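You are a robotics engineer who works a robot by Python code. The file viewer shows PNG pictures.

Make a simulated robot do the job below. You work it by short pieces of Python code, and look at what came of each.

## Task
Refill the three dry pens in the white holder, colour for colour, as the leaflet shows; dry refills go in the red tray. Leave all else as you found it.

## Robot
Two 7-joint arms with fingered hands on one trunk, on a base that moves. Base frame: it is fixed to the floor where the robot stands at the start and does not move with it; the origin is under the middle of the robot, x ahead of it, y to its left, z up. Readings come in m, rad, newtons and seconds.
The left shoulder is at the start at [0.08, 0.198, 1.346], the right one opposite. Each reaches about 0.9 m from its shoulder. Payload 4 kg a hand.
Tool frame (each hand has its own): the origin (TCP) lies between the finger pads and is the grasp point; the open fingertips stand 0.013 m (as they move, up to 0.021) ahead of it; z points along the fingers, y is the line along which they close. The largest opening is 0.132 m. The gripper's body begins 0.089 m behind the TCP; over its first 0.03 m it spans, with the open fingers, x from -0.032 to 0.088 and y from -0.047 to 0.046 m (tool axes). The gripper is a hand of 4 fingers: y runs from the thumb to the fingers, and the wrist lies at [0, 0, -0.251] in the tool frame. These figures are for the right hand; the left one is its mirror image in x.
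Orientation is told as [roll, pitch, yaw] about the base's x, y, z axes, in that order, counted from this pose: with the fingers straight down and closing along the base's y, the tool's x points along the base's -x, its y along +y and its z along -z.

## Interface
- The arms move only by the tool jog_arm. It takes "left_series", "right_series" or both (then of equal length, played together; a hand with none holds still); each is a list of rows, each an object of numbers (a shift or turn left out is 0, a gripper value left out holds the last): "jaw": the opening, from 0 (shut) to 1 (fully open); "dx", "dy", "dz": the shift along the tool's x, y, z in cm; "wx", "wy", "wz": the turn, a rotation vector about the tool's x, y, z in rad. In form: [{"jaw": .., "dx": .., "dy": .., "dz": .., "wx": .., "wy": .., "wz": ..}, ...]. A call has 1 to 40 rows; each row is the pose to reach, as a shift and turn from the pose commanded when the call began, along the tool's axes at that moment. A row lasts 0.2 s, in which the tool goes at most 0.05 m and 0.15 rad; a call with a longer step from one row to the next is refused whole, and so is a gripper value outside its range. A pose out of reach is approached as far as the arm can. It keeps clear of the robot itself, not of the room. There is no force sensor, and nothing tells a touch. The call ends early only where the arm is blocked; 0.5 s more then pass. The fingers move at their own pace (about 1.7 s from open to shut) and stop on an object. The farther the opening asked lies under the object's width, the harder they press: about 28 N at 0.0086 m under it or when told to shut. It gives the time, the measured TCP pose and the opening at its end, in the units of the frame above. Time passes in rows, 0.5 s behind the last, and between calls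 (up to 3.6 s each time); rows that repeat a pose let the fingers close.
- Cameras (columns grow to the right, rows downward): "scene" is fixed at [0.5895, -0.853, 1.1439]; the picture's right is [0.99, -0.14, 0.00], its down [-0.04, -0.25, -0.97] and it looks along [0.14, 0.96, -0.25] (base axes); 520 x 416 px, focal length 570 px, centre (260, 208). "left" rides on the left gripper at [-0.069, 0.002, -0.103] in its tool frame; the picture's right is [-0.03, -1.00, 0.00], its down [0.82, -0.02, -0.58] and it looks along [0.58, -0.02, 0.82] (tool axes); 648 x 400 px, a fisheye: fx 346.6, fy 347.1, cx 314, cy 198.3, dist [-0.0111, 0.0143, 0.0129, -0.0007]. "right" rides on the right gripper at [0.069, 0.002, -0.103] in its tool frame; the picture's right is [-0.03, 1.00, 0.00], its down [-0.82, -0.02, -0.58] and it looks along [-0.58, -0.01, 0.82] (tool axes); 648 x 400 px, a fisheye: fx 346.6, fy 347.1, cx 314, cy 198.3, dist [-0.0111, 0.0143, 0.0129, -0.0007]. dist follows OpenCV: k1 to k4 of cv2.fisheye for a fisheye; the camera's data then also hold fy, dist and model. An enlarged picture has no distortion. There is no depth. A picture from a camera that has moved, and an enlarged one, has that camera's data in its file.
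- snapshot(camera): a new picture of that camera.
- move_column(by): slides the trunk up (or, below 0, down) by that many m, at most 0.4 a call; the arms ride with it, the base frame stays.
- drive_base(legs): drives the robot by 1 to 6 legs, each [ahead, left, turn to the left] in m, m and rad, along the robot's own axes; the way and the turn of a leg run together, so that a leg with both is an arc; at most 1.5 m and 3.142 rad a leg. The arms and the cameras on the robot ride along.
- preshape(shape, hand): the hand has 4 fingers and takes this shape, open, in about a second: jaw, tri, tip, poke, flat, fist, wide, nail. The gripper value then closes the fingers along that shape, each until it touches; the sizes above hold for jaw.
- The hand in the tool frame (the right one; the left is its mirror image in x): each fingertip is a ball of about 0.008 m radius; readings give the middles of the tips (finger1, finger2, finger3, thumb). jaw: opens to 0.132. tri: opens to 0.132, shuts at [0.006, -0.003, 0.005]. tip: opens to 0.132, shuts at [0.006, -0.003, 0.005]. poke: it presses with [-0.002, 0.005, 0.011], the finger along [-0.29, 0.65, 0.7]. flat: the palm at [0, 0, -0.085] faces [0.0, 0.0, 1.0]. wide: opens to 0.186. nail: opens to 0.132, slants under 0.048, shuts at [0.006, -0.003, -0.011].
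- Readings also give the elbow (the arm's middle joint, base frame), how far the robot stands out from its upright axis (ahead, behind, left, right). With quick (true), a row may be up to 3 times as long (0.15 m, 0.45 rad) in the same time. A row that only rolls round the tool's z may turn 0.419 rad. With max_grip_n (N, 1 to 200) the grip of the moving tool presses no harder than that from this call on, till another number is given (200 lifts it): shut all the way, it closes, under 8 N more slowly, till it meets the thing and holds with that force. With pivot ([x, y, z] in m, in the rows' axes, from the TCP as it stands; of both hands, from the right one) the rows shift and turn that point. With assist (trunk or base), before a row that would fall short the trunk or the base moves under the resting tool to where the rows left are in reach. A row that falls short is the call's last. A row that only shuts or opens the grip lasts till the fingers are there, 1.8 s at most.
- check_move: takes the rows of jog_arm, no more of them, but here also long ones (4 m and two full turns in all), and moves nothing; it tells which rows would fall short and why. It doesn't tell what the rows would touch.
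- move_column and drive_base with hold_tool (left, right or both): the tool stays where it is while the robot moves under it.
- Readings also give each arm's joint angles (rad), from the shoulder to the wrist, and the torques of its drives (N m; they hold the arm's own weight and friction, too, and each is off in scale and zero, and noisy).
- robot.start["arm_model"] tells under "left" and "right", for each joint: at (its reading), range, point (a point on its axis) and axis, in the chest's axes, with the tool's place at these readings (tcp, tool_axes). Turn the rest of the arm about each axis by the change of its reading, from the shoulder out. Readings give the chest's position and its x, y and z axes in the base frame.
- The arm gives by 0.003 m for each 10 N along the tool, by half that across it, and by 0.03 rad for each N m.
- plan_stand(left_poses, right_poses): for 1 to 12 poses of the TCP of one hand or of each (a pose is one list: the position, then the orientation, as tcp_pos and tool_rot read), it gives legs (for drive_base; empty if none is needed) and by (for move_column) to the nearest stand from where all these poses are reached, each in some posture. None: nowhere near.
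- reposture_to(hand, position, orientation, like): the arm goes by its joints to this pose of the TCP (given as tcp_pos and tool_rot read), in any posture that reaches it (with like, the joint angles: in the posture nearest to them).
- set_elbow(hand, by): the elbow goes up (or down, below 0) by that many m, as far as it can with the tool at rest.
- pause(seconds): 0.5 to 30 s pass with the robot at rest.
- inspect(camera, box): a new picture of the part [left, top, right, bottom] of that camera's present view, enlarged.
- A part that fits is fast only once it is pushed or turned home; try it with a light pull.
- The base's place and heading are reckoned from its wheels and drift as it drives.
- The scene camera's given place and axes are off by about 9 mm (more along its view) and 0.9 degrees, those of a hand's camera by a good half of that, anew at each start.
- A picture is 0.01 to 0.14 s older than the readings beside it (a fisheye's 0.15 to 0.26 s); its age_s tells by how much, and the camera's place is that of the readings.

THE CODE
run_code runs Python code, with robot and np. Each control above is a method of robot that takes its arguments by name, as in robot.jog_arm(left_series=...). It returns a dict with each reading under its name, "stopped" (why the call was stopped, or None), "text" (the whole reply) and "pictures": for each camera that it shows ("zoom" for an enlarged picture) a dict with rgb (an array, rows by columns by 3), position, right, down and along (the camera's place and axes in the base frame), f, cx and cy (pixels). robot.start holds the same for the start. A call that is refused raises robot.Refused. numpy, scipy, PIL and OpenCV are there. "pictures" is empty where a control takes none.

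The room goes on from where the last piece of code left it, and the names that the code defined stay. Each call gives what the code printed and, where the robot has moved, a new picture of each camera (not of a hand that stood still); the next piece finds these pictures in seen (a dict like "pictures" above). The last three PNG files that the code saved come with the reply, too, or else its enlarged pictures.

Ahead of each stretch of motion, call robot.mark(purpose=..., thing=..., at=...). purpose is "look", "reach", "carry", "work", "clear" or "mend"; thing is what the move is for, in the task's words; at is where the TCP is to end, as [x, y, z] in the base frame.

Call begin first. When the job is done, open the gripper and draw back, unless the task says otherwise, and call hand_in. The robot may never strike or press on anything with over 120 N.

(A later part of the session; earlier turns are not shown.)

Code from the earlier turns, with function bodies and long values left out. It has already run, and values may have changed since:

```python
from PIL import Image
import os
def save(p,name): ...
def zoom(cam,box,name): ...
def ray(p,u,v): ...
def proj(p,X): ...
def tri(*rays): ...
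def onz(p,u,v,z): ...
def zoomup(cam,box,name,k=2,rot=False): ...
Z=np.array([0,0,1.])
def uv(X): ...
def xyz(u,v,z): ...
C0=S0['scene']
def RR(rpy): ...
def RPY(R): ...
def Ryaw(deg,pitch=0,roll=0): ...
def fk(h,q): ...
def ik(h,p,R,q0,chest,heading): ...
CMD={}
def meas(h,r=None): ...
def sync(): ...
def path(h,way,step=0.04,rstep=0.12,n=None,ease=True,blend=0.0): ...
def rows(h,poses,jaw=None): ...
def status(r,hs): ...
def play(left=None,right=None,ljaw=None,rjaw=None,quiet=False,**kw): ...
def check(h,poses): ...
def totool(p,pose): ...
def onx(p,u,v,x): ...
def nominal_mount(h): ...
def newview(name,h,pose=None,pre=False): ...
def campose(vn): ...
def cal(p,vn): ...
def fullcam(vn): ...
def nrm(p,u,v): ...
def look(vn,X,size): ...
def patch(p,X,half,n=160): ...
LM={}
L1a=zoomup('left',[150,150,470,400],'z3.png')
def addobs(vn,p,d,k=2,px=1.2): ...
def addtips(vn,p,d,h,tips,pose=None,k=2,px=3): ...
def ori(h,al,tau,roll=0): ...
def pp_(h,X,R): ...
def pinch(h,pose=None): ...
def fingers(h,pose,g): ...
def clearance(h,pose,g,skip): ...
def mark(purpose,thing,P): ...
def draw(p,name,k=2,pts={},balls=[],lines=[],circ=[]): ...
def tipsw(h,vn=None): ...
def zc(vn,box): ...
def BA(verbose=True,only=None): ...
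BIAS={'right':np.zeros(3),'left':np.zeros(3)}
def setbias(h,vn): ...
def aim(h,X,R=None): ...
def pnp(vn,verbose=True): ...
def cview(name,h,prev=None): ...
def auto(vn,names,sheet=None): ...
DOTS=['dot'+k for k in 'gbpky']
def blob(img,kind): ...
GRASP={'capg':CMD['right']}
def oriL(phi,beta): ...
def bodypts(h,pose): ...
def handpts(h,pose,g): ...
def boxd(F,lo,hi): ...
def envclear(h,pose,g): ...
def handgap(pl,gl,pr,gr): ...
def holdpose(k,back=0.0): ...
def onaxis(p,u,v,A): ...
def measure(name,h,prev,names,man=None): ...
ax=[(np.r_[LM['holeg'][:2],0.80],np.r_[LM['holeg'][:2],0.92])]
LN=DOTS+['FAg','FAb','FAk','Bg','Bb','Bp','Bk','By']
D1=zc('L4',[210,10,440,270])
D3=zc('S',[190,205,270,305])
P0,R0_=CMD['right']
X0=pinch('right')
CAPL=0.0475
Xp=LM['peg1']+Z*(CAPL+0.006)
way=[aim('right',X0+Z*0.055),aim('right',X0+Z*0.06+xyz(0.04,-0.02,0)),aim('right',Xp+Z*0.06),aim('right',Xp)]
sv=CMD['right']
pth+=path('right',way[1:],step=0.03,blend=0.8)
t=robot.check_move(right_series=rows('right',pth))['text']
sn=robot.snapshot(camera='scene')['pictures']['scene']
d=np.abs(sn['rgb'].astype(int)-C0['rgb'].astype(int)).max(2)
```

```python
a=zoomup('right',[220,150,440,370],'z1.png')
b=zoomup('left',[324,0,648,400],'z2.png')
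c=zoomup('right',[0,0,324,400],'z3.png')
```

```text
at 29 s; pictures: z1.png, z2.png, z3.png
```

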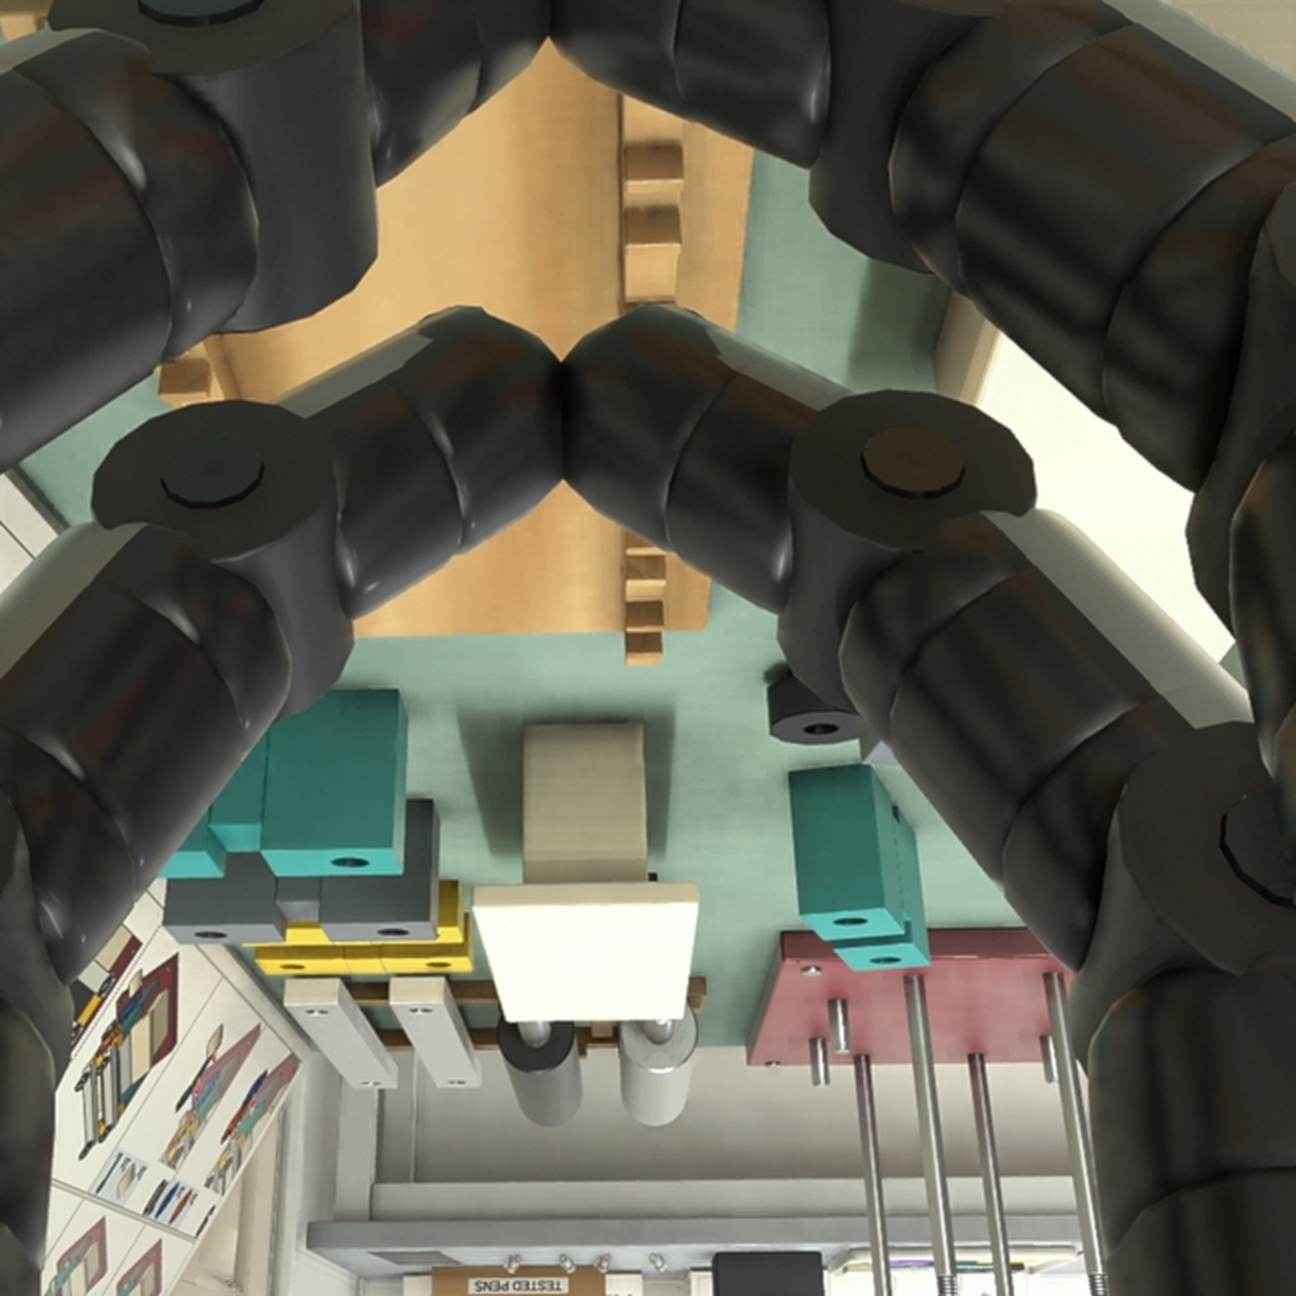

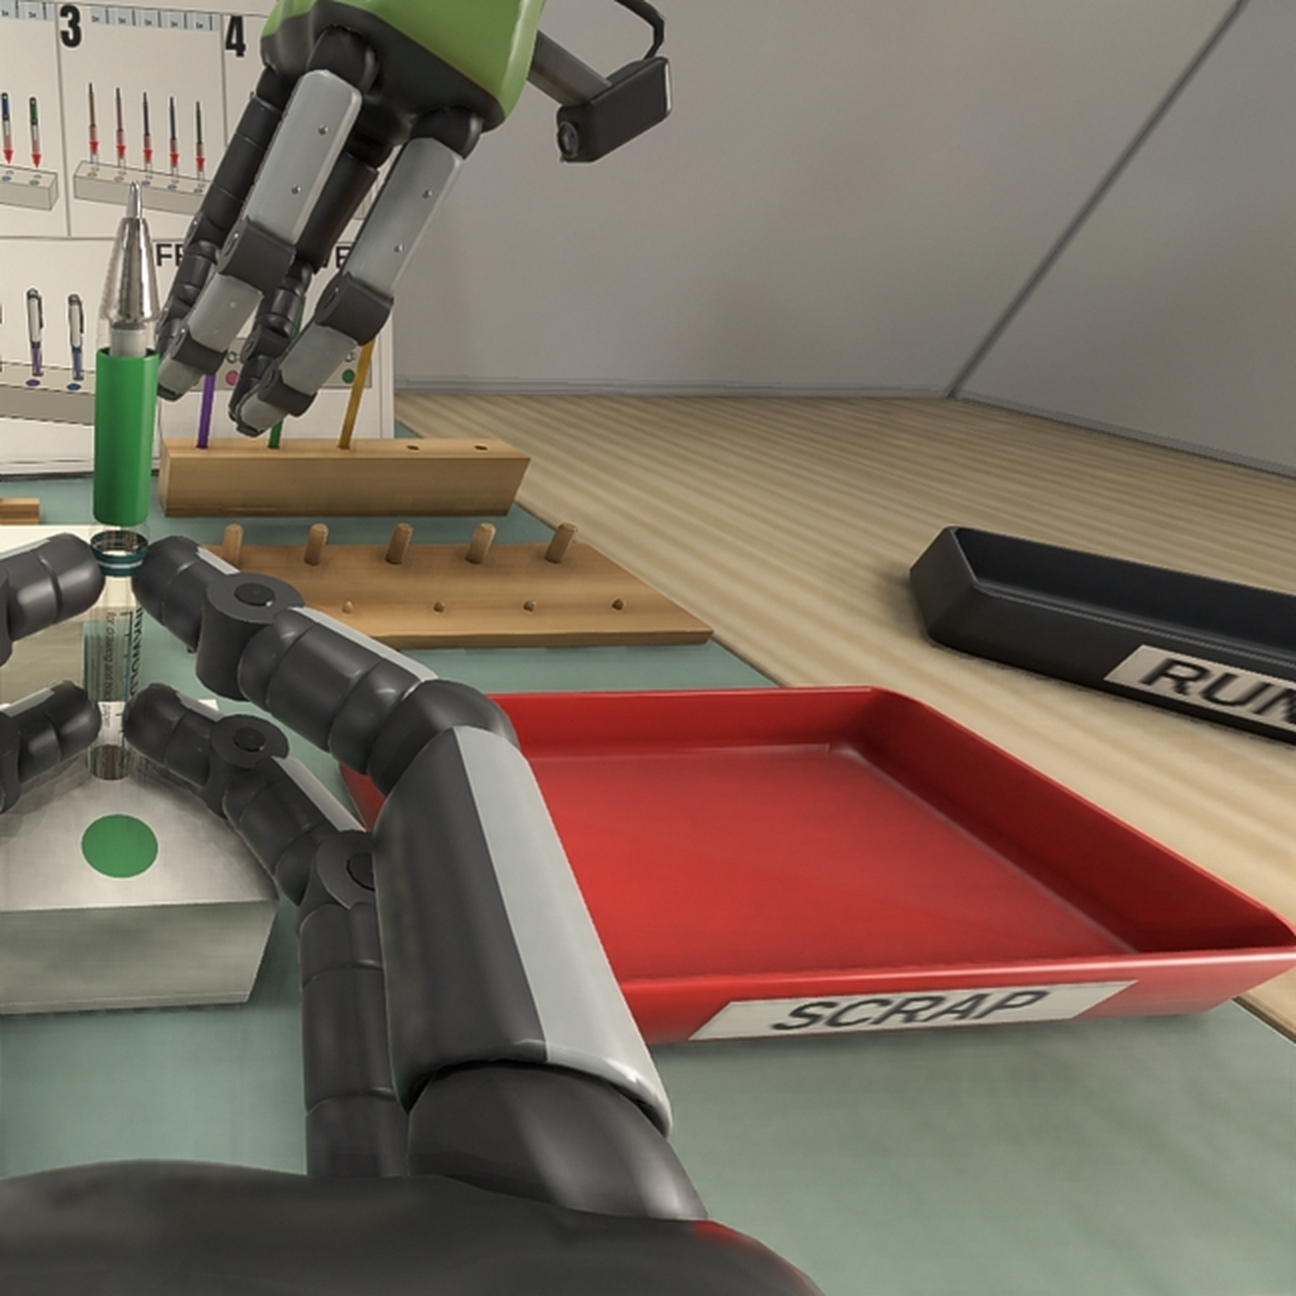

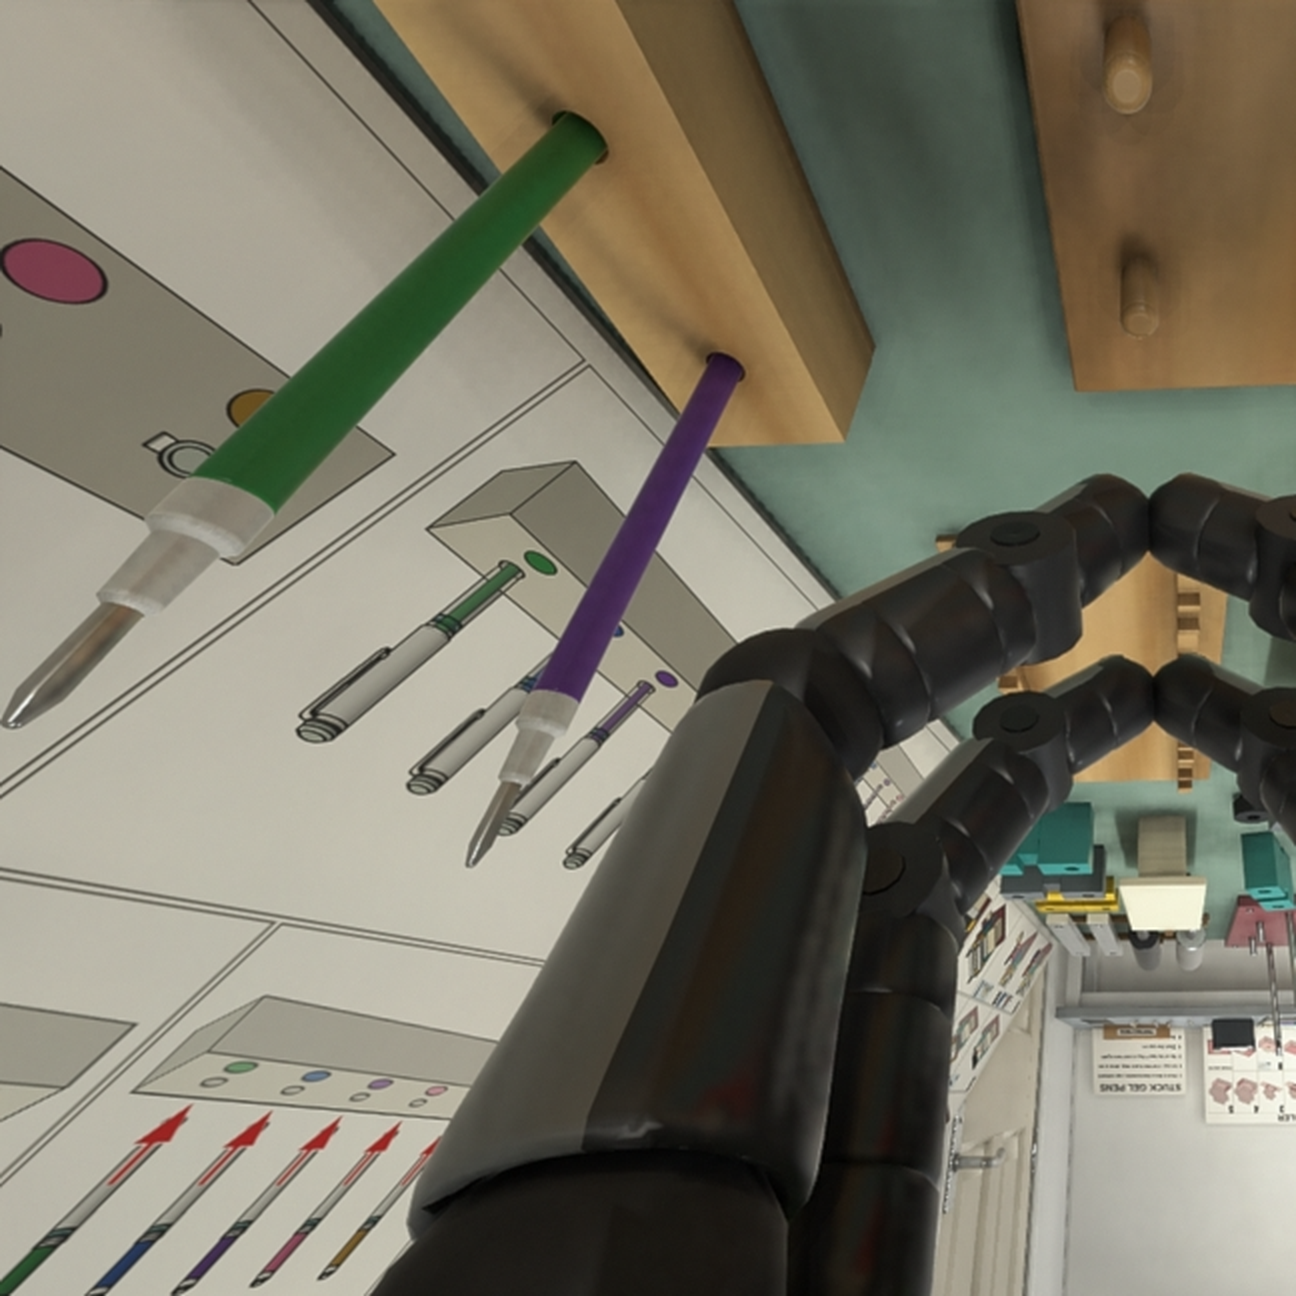

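```python
a=zoomup('scene',[45,150,205,290],'z1.png')
b=zoomup('scene',[190,170,360,330],'z2.png')
c=zoomup('scene',[0,240,240,416],'z3.png')
```

```text
at 29 s; pictures: z1.png, z2.png, z3.png
```

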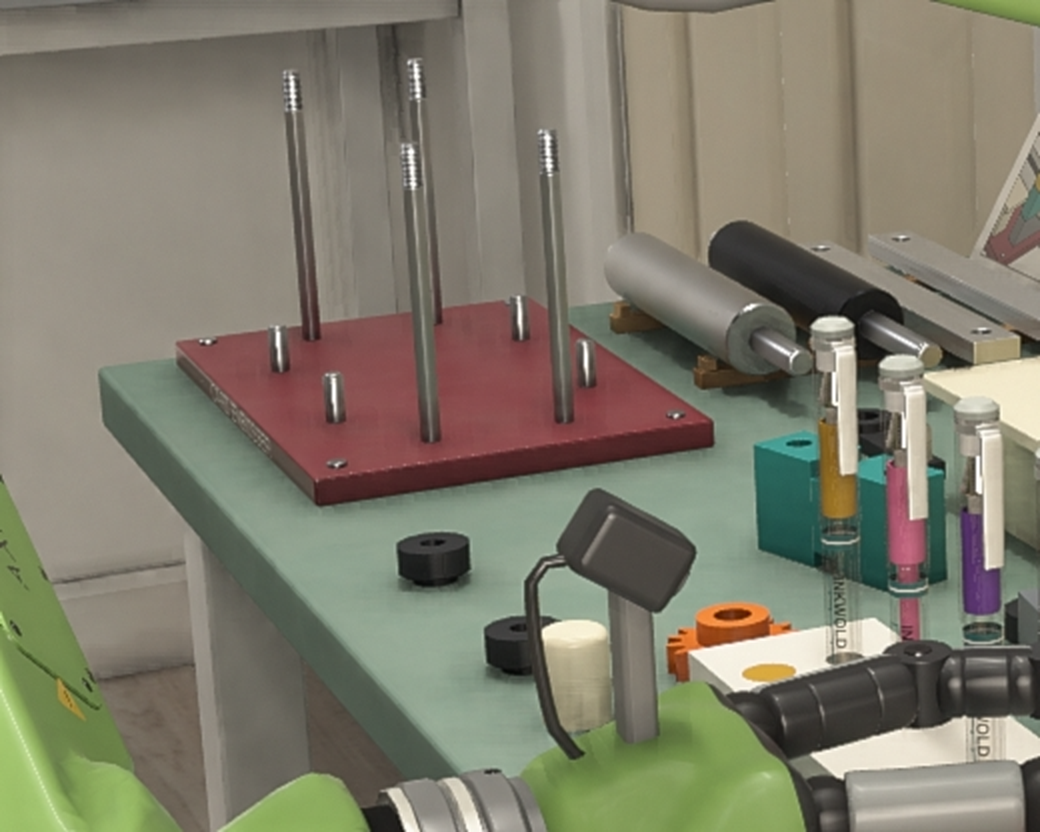

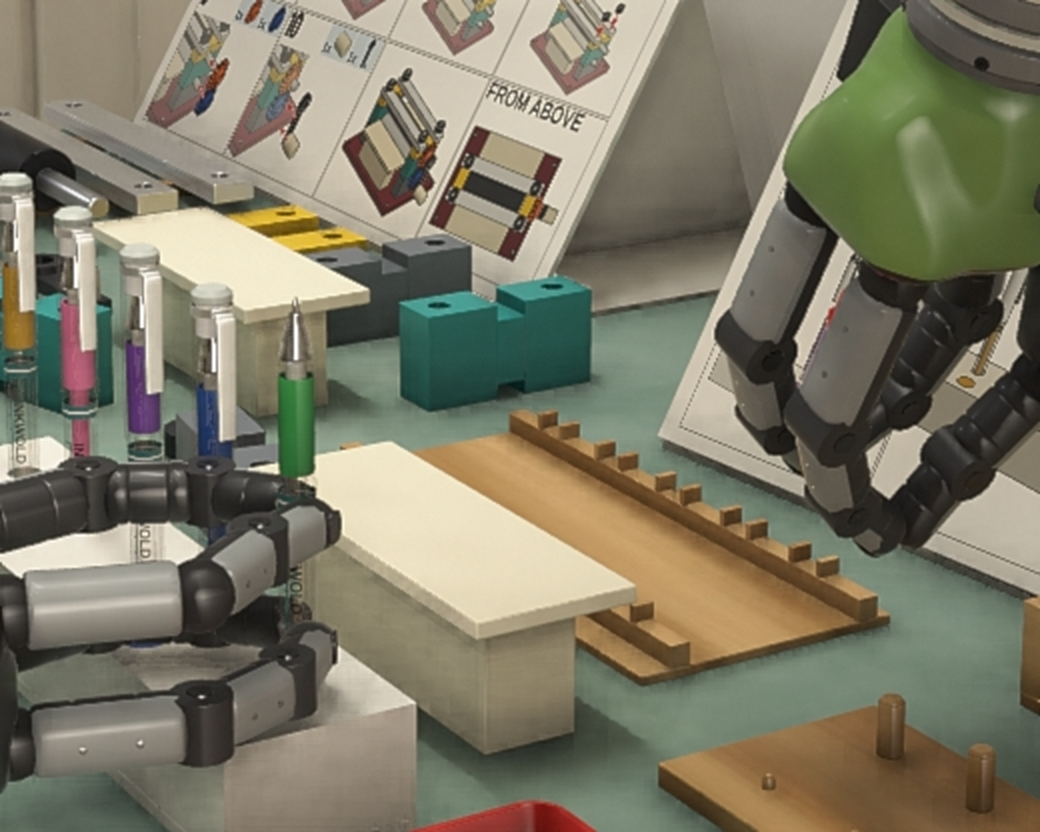

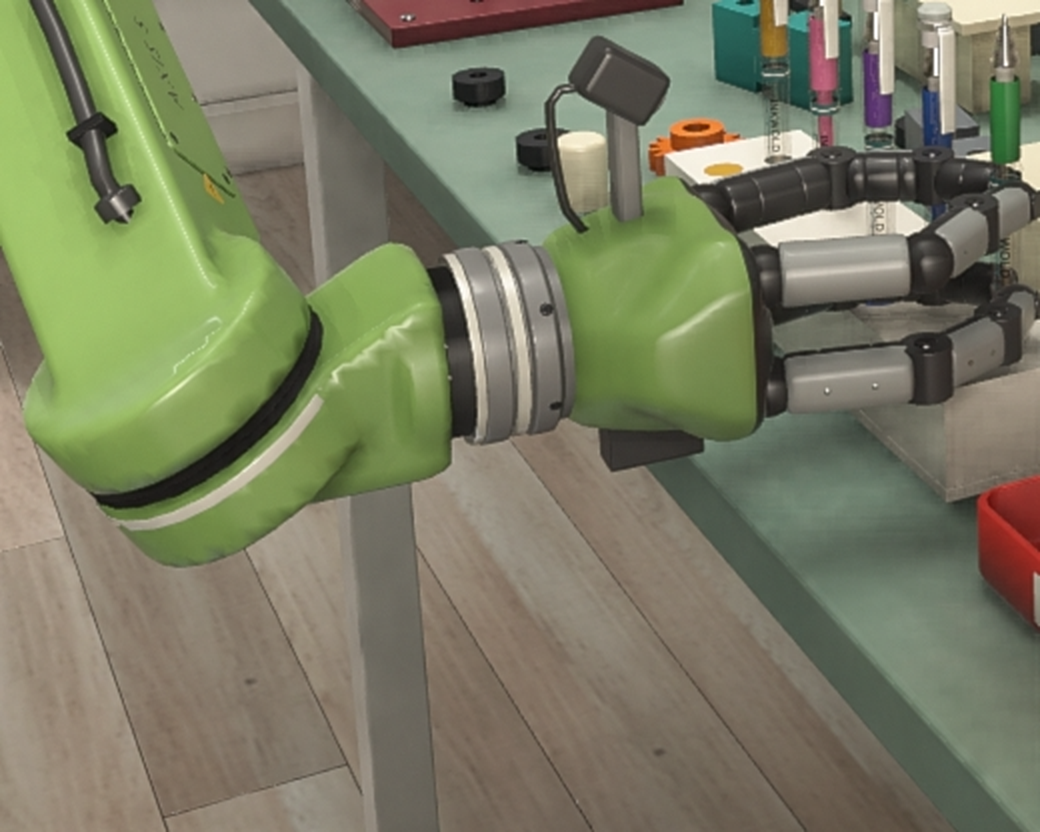

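```python
Rl=ori('right',108,5)
tg=pp_('right',xyz(0.635,-0.26,0.985),Rl)
pth=path('right',[pp_('right',xyz(0.71,-0.37,0.93),ori('right',110,16)),tg],blend=1.5)
t=robot.check_move(right_series=rows('right',pth))['text'];print(len(pth),t)
if 'fall short' not in t:
    mark('mend','lost cap of the green pen',tg[0])
    r=play(right=pth,rjaw=0.6)
    a=zoomup('right',[170,0,480,310],'z1.png')
    b=zoomup('right',[0,0,324,400],'z2.png')
    c=zoomup('right',[324,0,648,400],'z3.png')
```

```text
8 every row is in reach
right fingertips at the last pose, as now bent (base frame): [[0.68, -0.011, 0.985], [0.669, 0.023, 0.988], [0.679, 0.026, 0.988], [0.69, -0.009, 0.985]]
right t 30.7 uvz [ 0.6362 -0.2428  0.9916] err mm(uvz) [ 0.1 -0.3 -0.4] rot err [ 0.001 -0.008 -0.005] gap 0.0788
  tips [[0.018, 0.0468, 0.0049], [-0.0181, 0.0473, 0.006], [-0.0174, -0.0469, 0.0043], [0.019, -0.0469, 0.0047]] 
  q [-0.361, -0.454, 1.454, 1.037, 2.117, 2.649, -0.665] chest [0.2581, -0.1007, 1.3483]
at 31 s; pictures: scene, right, left, z1.png, z2.png, z3.png
```

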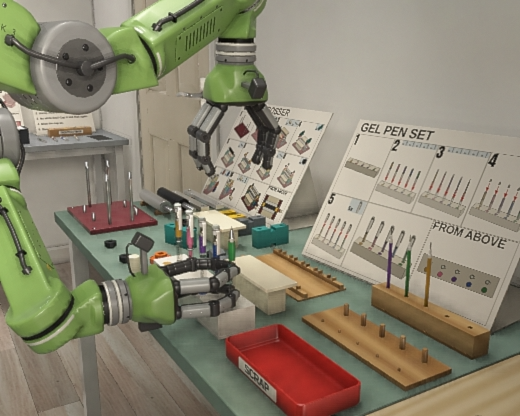

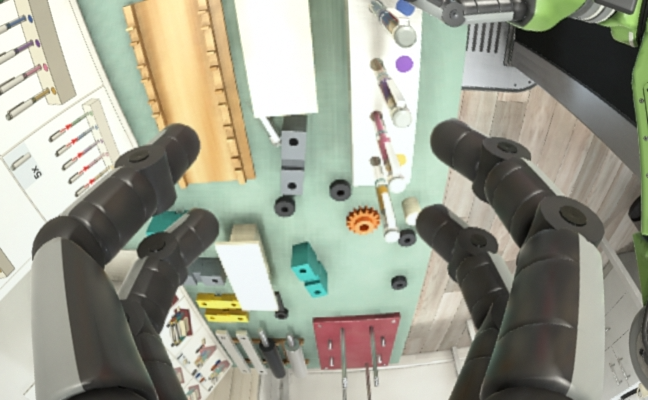

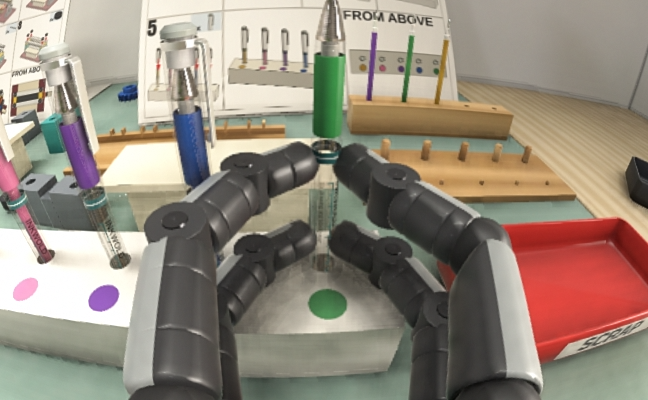

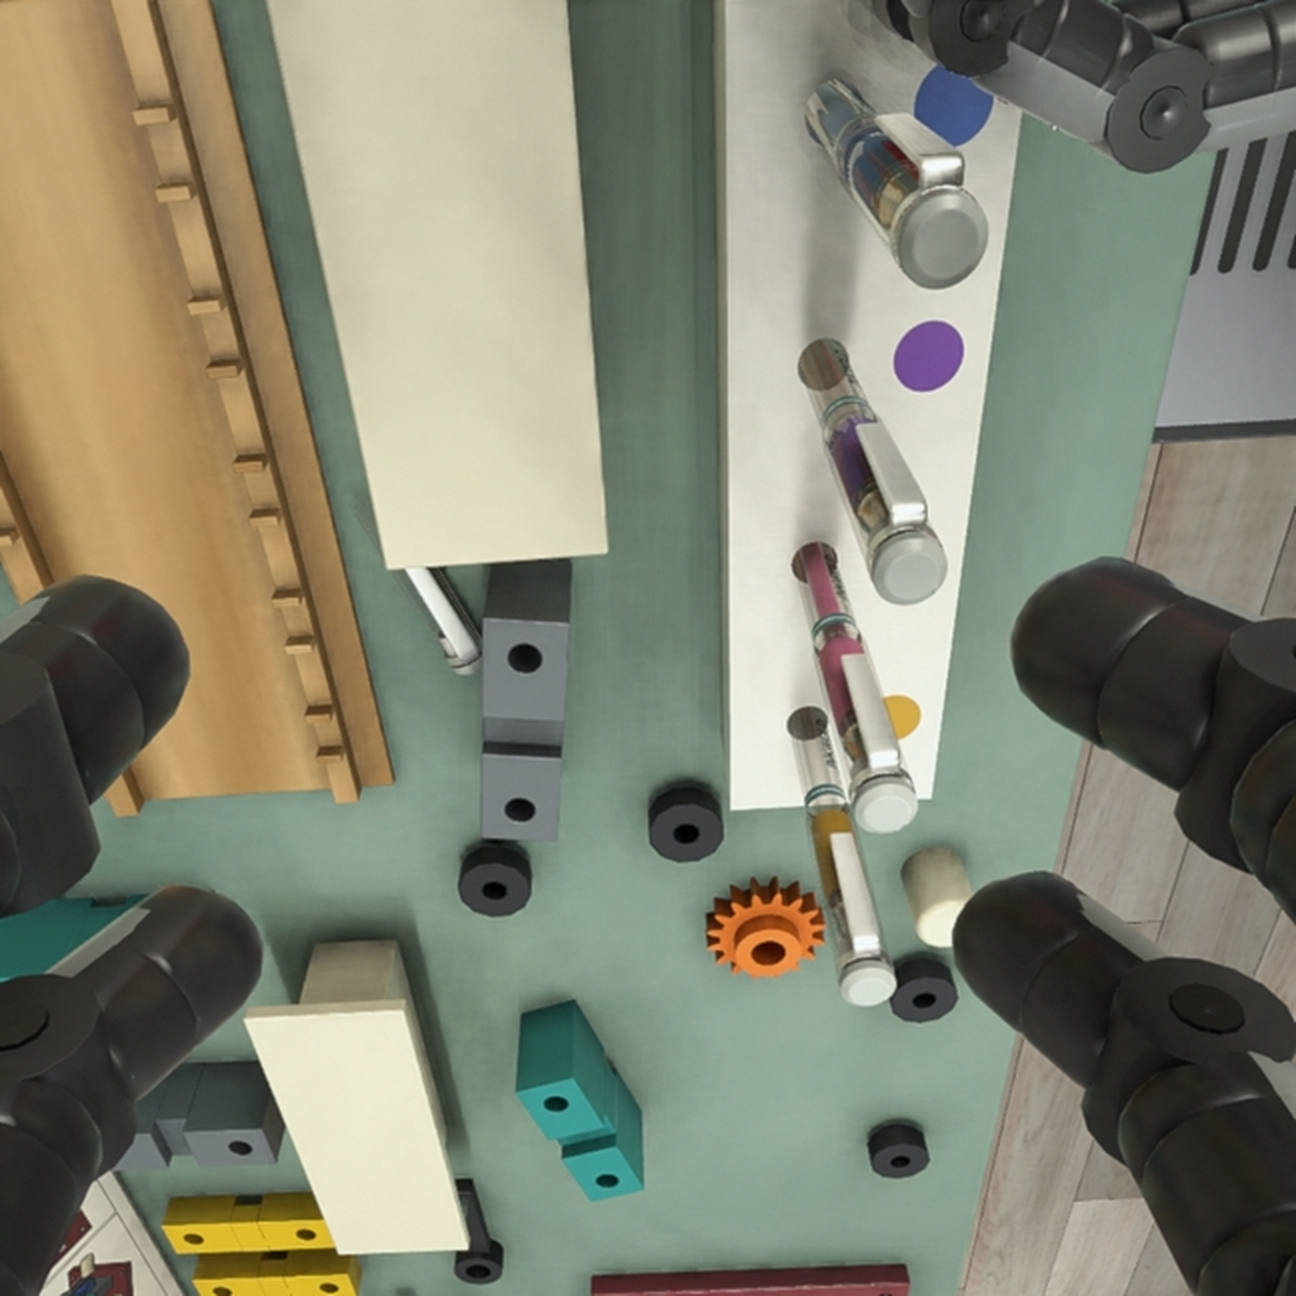

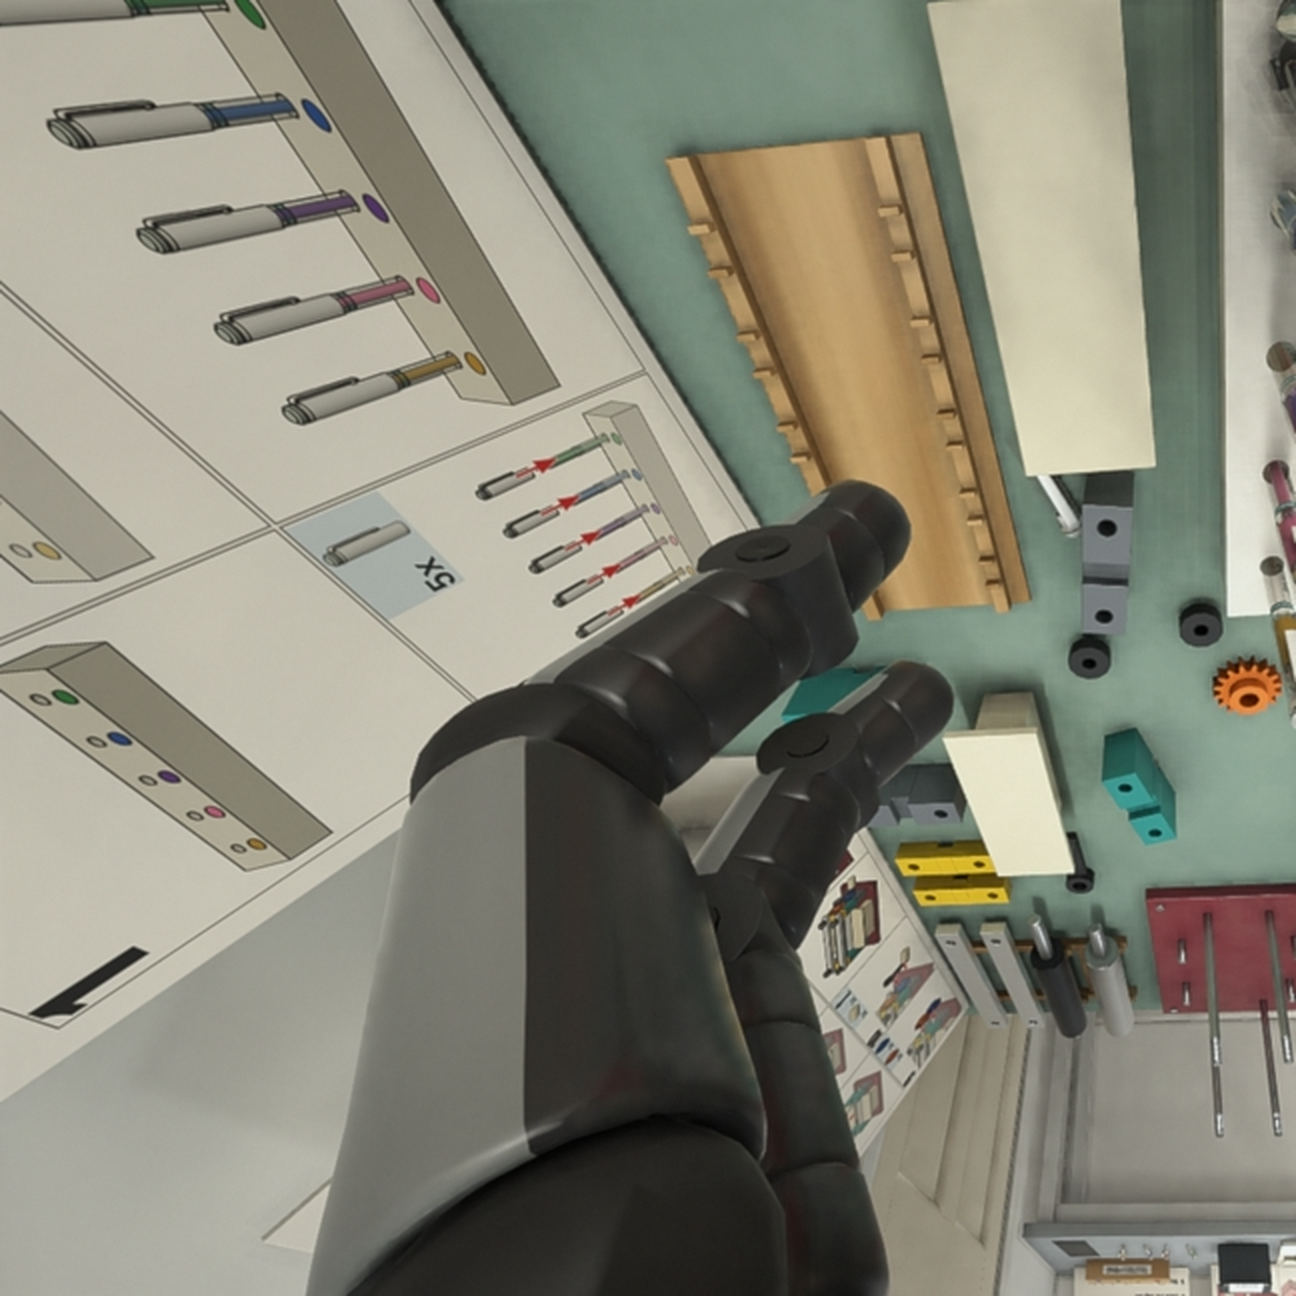

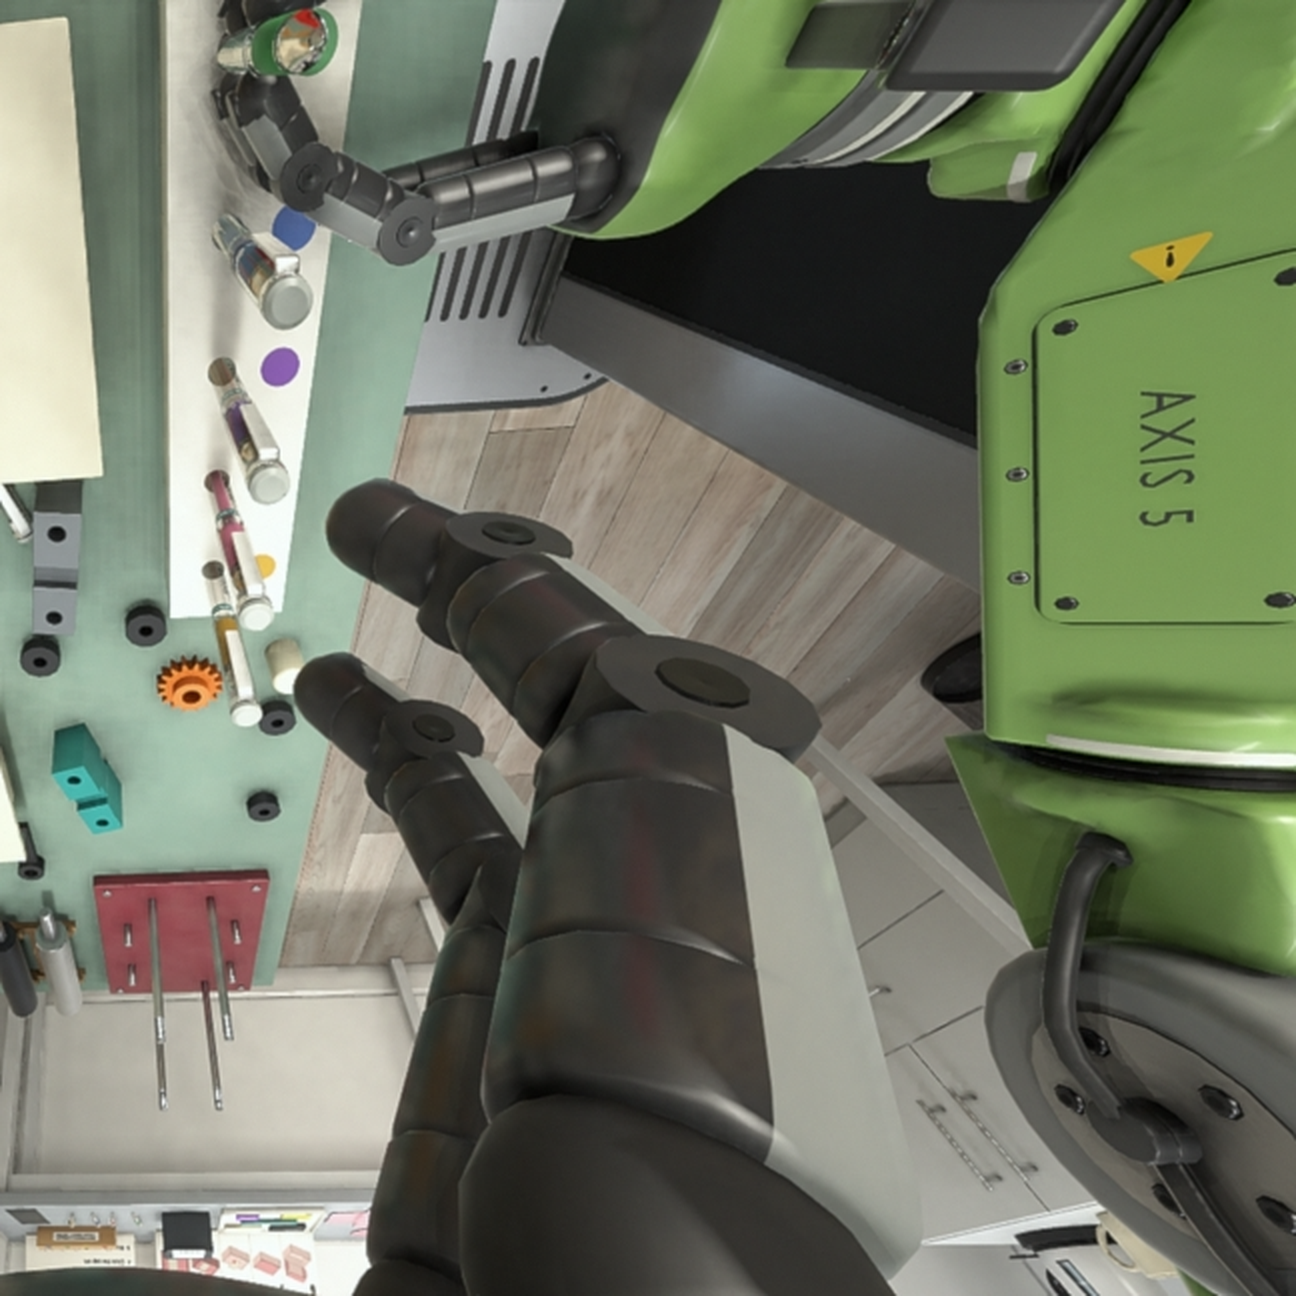

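```python
measure('R4','right',None,DOTS+['w1','w2','gr1','gr2','teal','By','Bk','Bp','Bb'])
G1=zc('R4',[225,85,325,215]);draw(G1,'z1.png',pts=LM)
G2=zc('R4',[110,0,370,260]);draw(G2,'z2.png',pts=LM)
G3=zc('S',[195,225,305,325]);draw(G3,'z3.png',pts=LM)
```

```text
R4 auto ['dotp', 'w1', 'w2', 'gr2', 'teal', 'By', 'Bk', 'Bp', 'Bb']
R4 e [ 0.5  0.5 -1.9  2.5 -0.5  0.4] sd [0.6 0.3 0.4 1.9 2.1 0.8] res {'dotp': 0.8, 'w1': 0.2, 'w2': 2.1, 'gr2': 1.0, 'teal': 1.3, 'By': 0.7, 'Bk': 0.4, 'Bp': 0.6, 'Bb': 1.0}
true pinch [ 0.6356 -0.2597  0.983 ] minus cmd [ 0.6  0.3 -2. ]
at 31 s; pictures: z1.png, z2.png, z3.png
```

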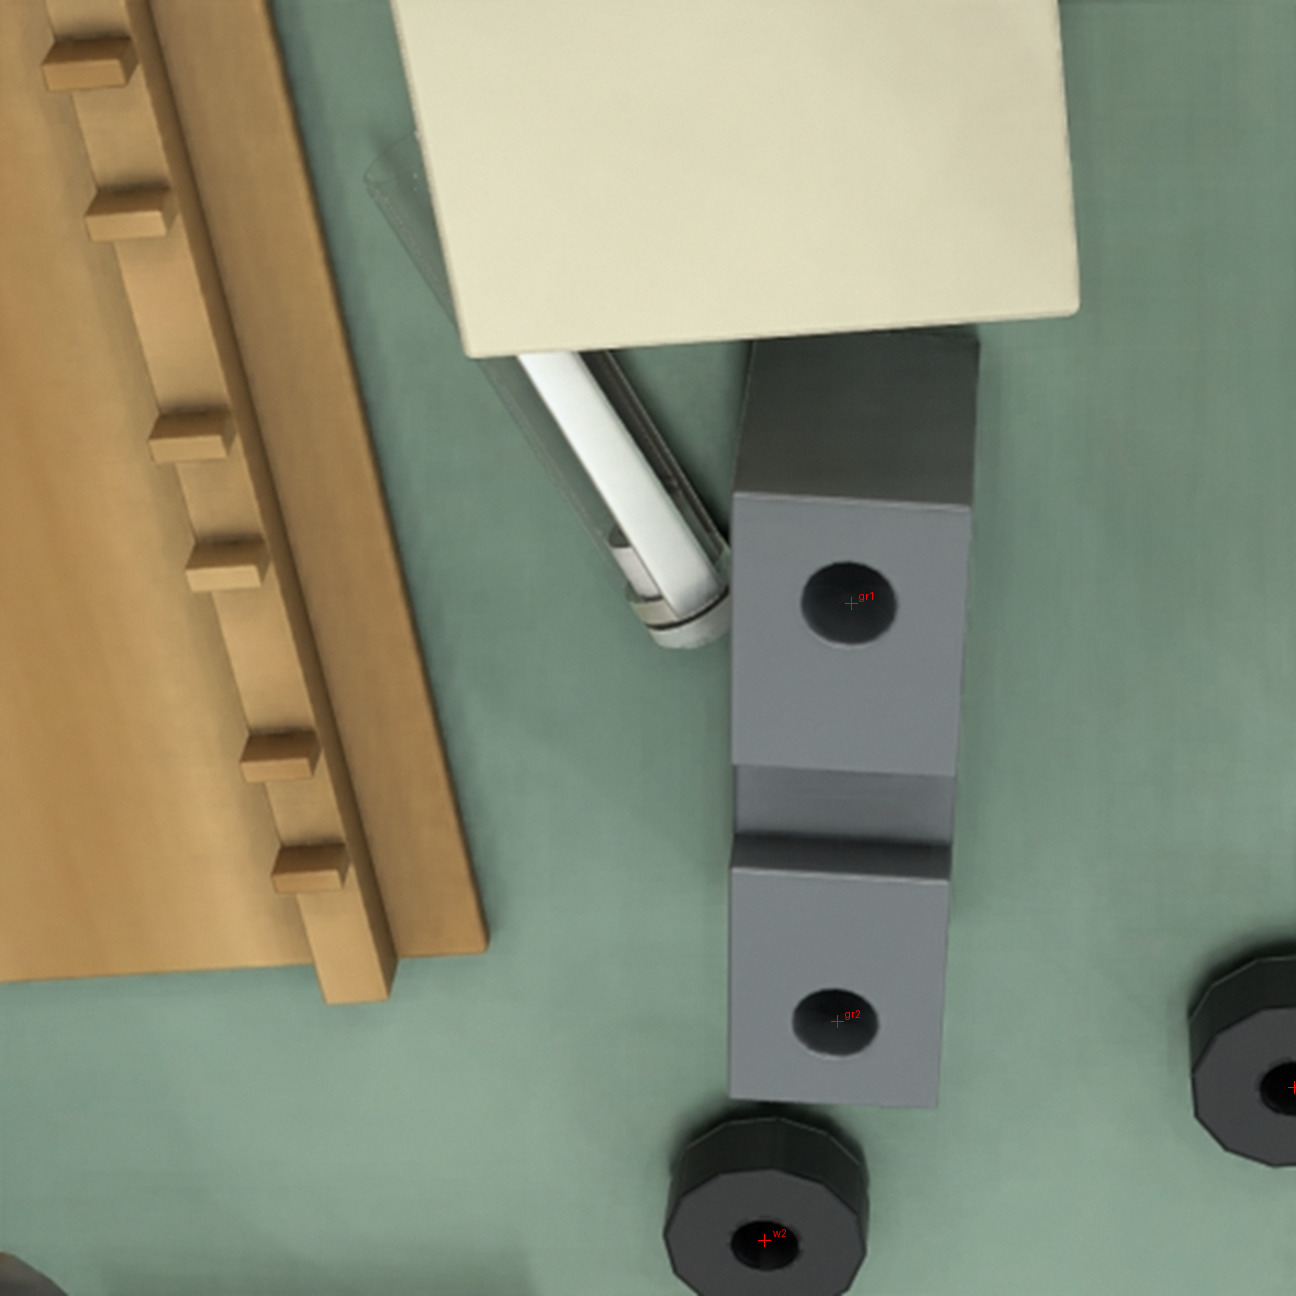

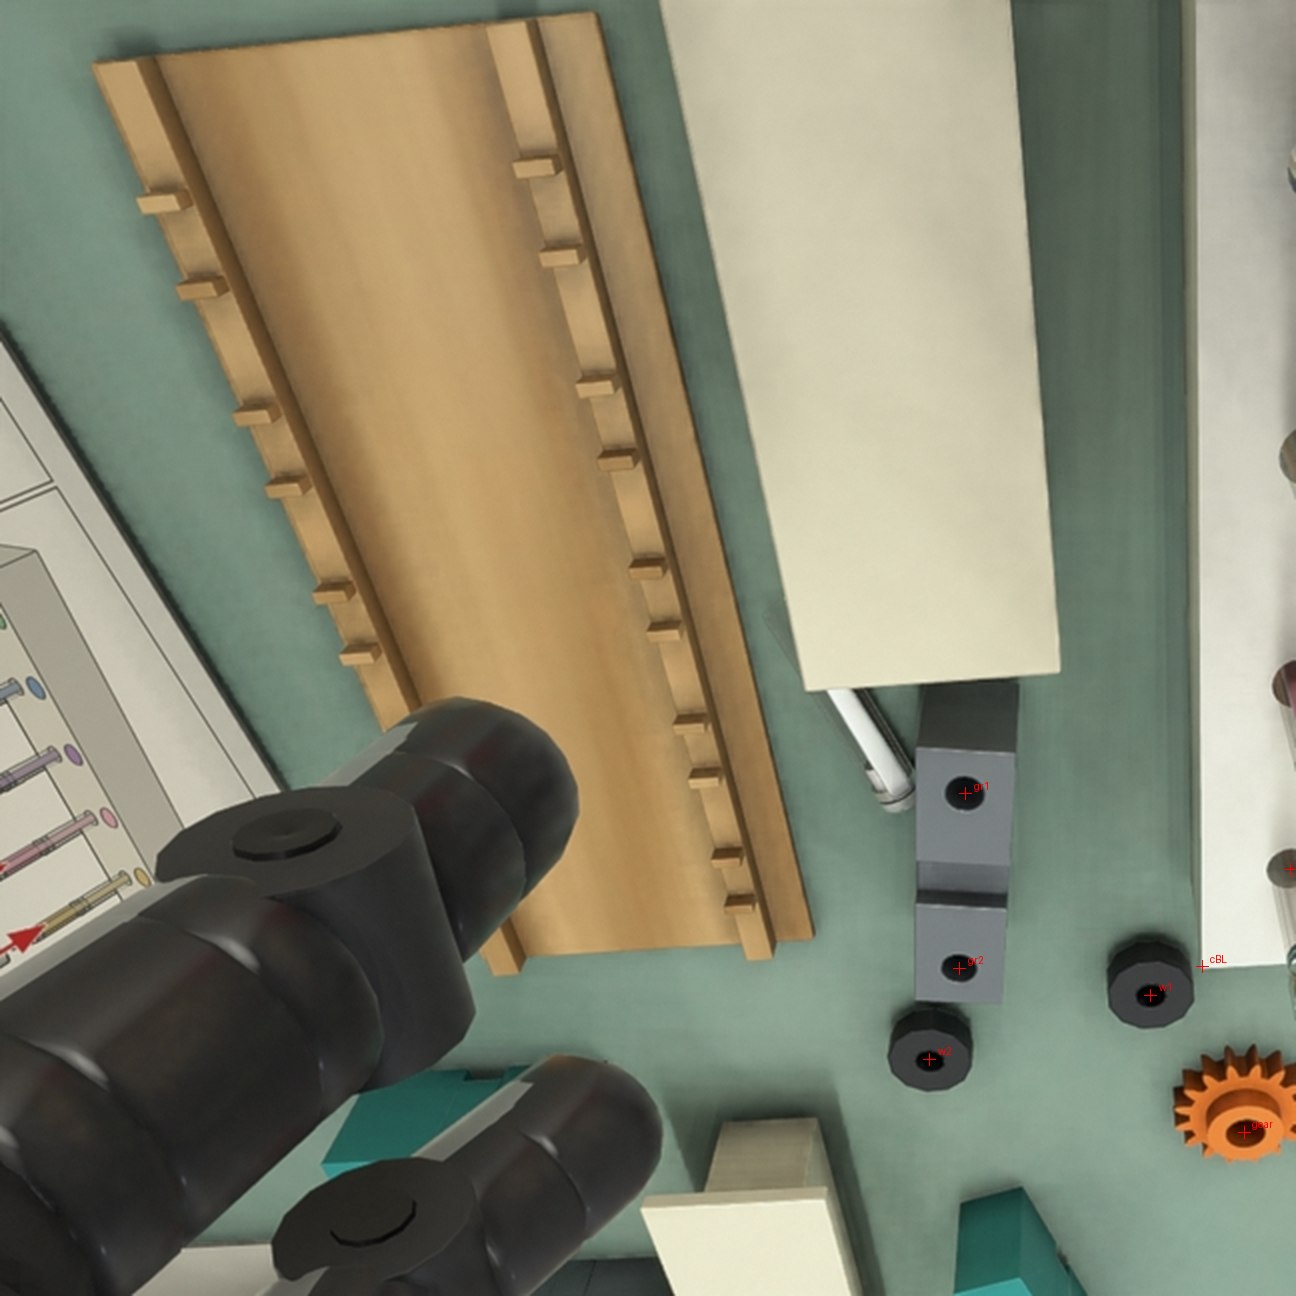

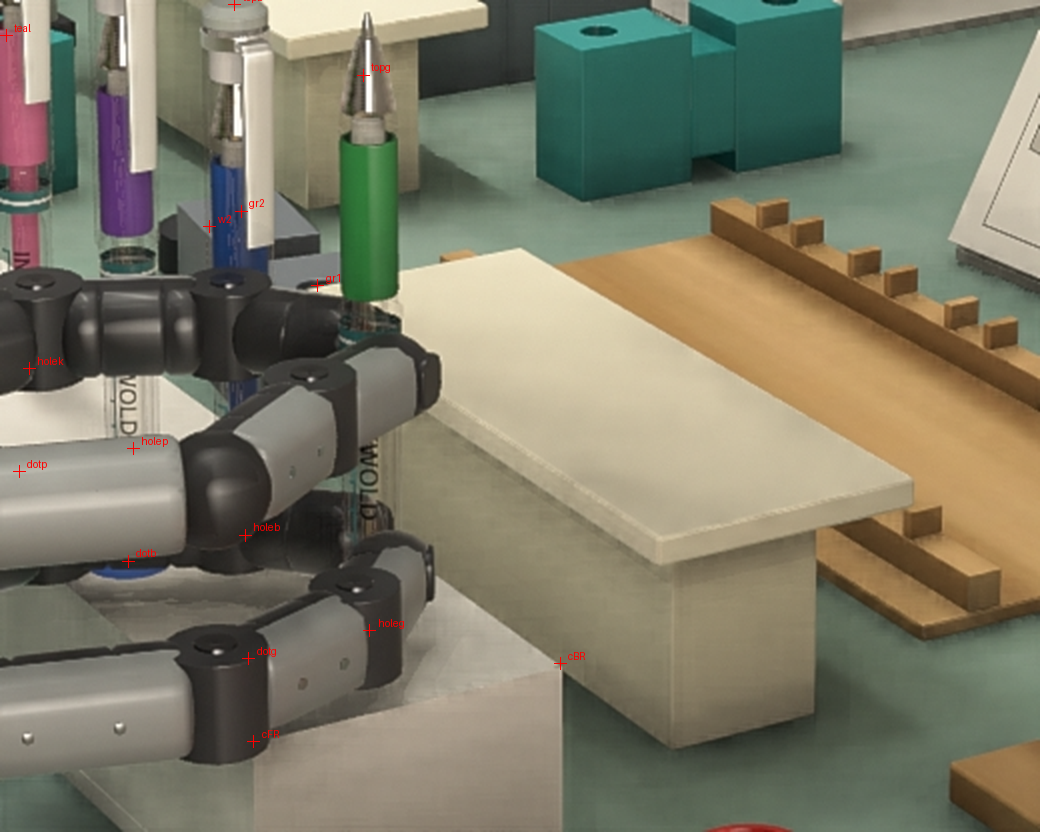

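```python
ZT=0.7612
def P2(p,u,v,z): return uv(onz(p,u/2,v/2,z))
def T2(a,u,v,b,u2,v2,ka=2,kb=2):
    X,e=tri(ray(a,u/ka,v/ka),ray(b,u2/kb,v2/kb));return uv(X),e
L1c=cal(L1a,'L1')
print('cream top far corner',T2(G1,468,357,G3,520,249),T2(G1,468,357,L1c,569,633),T2(G1,1079,314,L1c,419,597))
zc_=T2(G1,468,357,G3,520,249)[0][2]
print('cream near',P2(G3,912,476,zc_),P2(G3,660,540,zc_),'body',P2(G3,676,747,ZT),P2(G3,815,713,ZT),'far body',P2(L1c,457,530,ZT),P2(L1c,536,548,ZT))
print('grey',uv(LM['gr1']),uv(LM['gr2']));zg=LM['gr1'][2]
for q in((733,492),(972,506),(729,1097),(937,1107)): print(' top',P2(G1,*q,zg))
for q in((753,338),(979,341)): print(' bottom',P2(G1,*q,ZT))
print('cap top',P2(G1,695,630,ZT+.006),'ring',P2(G1,681,601,ZT+.006),'open end edge',P2(G1,366,180,ZT+.006),'side',P2(G1,480,360,ZT+.006),P2(G1,627,595,ZT+.006),'clip',P2(G1,548,354,ZT+.0155),P2(G1,695,595,ZT+.0155))
print('board corner',T2(G2,597,13,G3,925,627),'board',P2(G1,488,950,ZT+.003),P2(G1,268,0,ZT+.003))
print('rail',T2(G2,530,22,G3,972,578),P2(G1,388,998,ZT+.011),P2(G1,327,1002,ZT+.011),'far rail',T2(G2,492,975,G3,711,203))
for q in((85,72),(128,222),(190,446),(226,574),(280,765),(309,878)): print(' tooth',P2(G1,*q,ZT+.016))
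print('tooth',T2(G2,536,168,G3,922,510),'w2',uv(LM['w2']))
```

```text
cream top far corner (array([ 0.6941, -0.1854,  0.8108]), [0.0002, 0.0002]) (array([ 0.6939, -0.1849,  0.8091]), [0.0007, 0.0007]) (array([ 0.6387, -0.1859,  0.8121]), [0.0002, 0.0002])
cream near [ 0.6941 -0.3325  0.8108] [ 0.6382 -0.3346  0.8108] body [ 0.651  -0.3194  0.7612] [ 0.6813 -0.3201  0.7612] far body [ 0.6497 -0.2023  0.7612] [ 0.6811 -0.1985  0.7612]
grey [ 0.6644 -0.1487  0.7966] [ 0.6724 -0.0954  0.7964]
 top [ 0.6745 -0.1622  0.7966]
 top [ 0.6513 -0.1587  0.7966]
 top [ 0.6859 -0.0858  0.7966]
 top [ 0.6625 -0.0824  0.7966]
 bottom [ 0.6751 -0.1609  0.7612]
 bottom [ 0.6511 -0.1586  0.7612]
cap top [ 0.6856 -0.1292  0.7672] ring [ 0.6866 -0.1331  0.7672] open end edge [ 0.7108 -0.1843  0.7672] side [ 0.7032 -0.1637  0.7672] [ 0.6924 -0.1343  0.7672] clip [ 0.694  -0.1685  0.7767] [ 0.6833 -0.1393  0.7767]
board corner (array([ 0.7174, -0.3033,  0.7642]), [0.0003, 0.0003]) board [ 0.7179 -0.0848  0.7642] [ 0.7172 -0.2021  0.7642]
rail (array([ 0.7281, -0.3035,  0.7721]), [0.0004, 0.0004]) [ 0.7291 -0.0845  0.7722] [ 0.7365 -0.0845  0.7722] far rail (array([ 0.8085, -0.0835,  0.7718]), [0.0035, 0.0035])
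 tooth [ 0.7328 -0.2014  0.7772]
 tooth [ 0.7327 -0.1862  0.7772]
 tooth [ 0.7327 -0.1615  0.7772]
 tooth [ 0.7327 -0.1462  0.7772]
 tooth [ 0.7326 -0.1217  0.7772]
 tooth [ 0.7329 -0.1062  0.7772]
tooth (array([ 0.732 , -0.2813,  0.7779]), [0.0002, 0.0002]) w2 [ 0.689  -0.0439  0.7745]
at 31 s; pictures: none, as the robot has not moved
```

```python
print(os.getcwd(),sorted(f for f in os.listdir('.') if 'right' in f or 'left' in f))
print(r['left_fingertips'],r['left_finger_gap'],r['left_joint torques'])
```

```text
/workdir/runs/start0 []
[[-0.0186, 0.0112, 0.0051], [0.0184, 0.0095, 0.0039], [0.0178, -0.0097, 0.0038], [-0.0181, -0.0102, 0.0052]] 0.0072 [0.25, 7.03, 6.24, 4.48, -0.65, -0.04, -0.03]
at 31 s; pictures: none, as the robot has not moved
```

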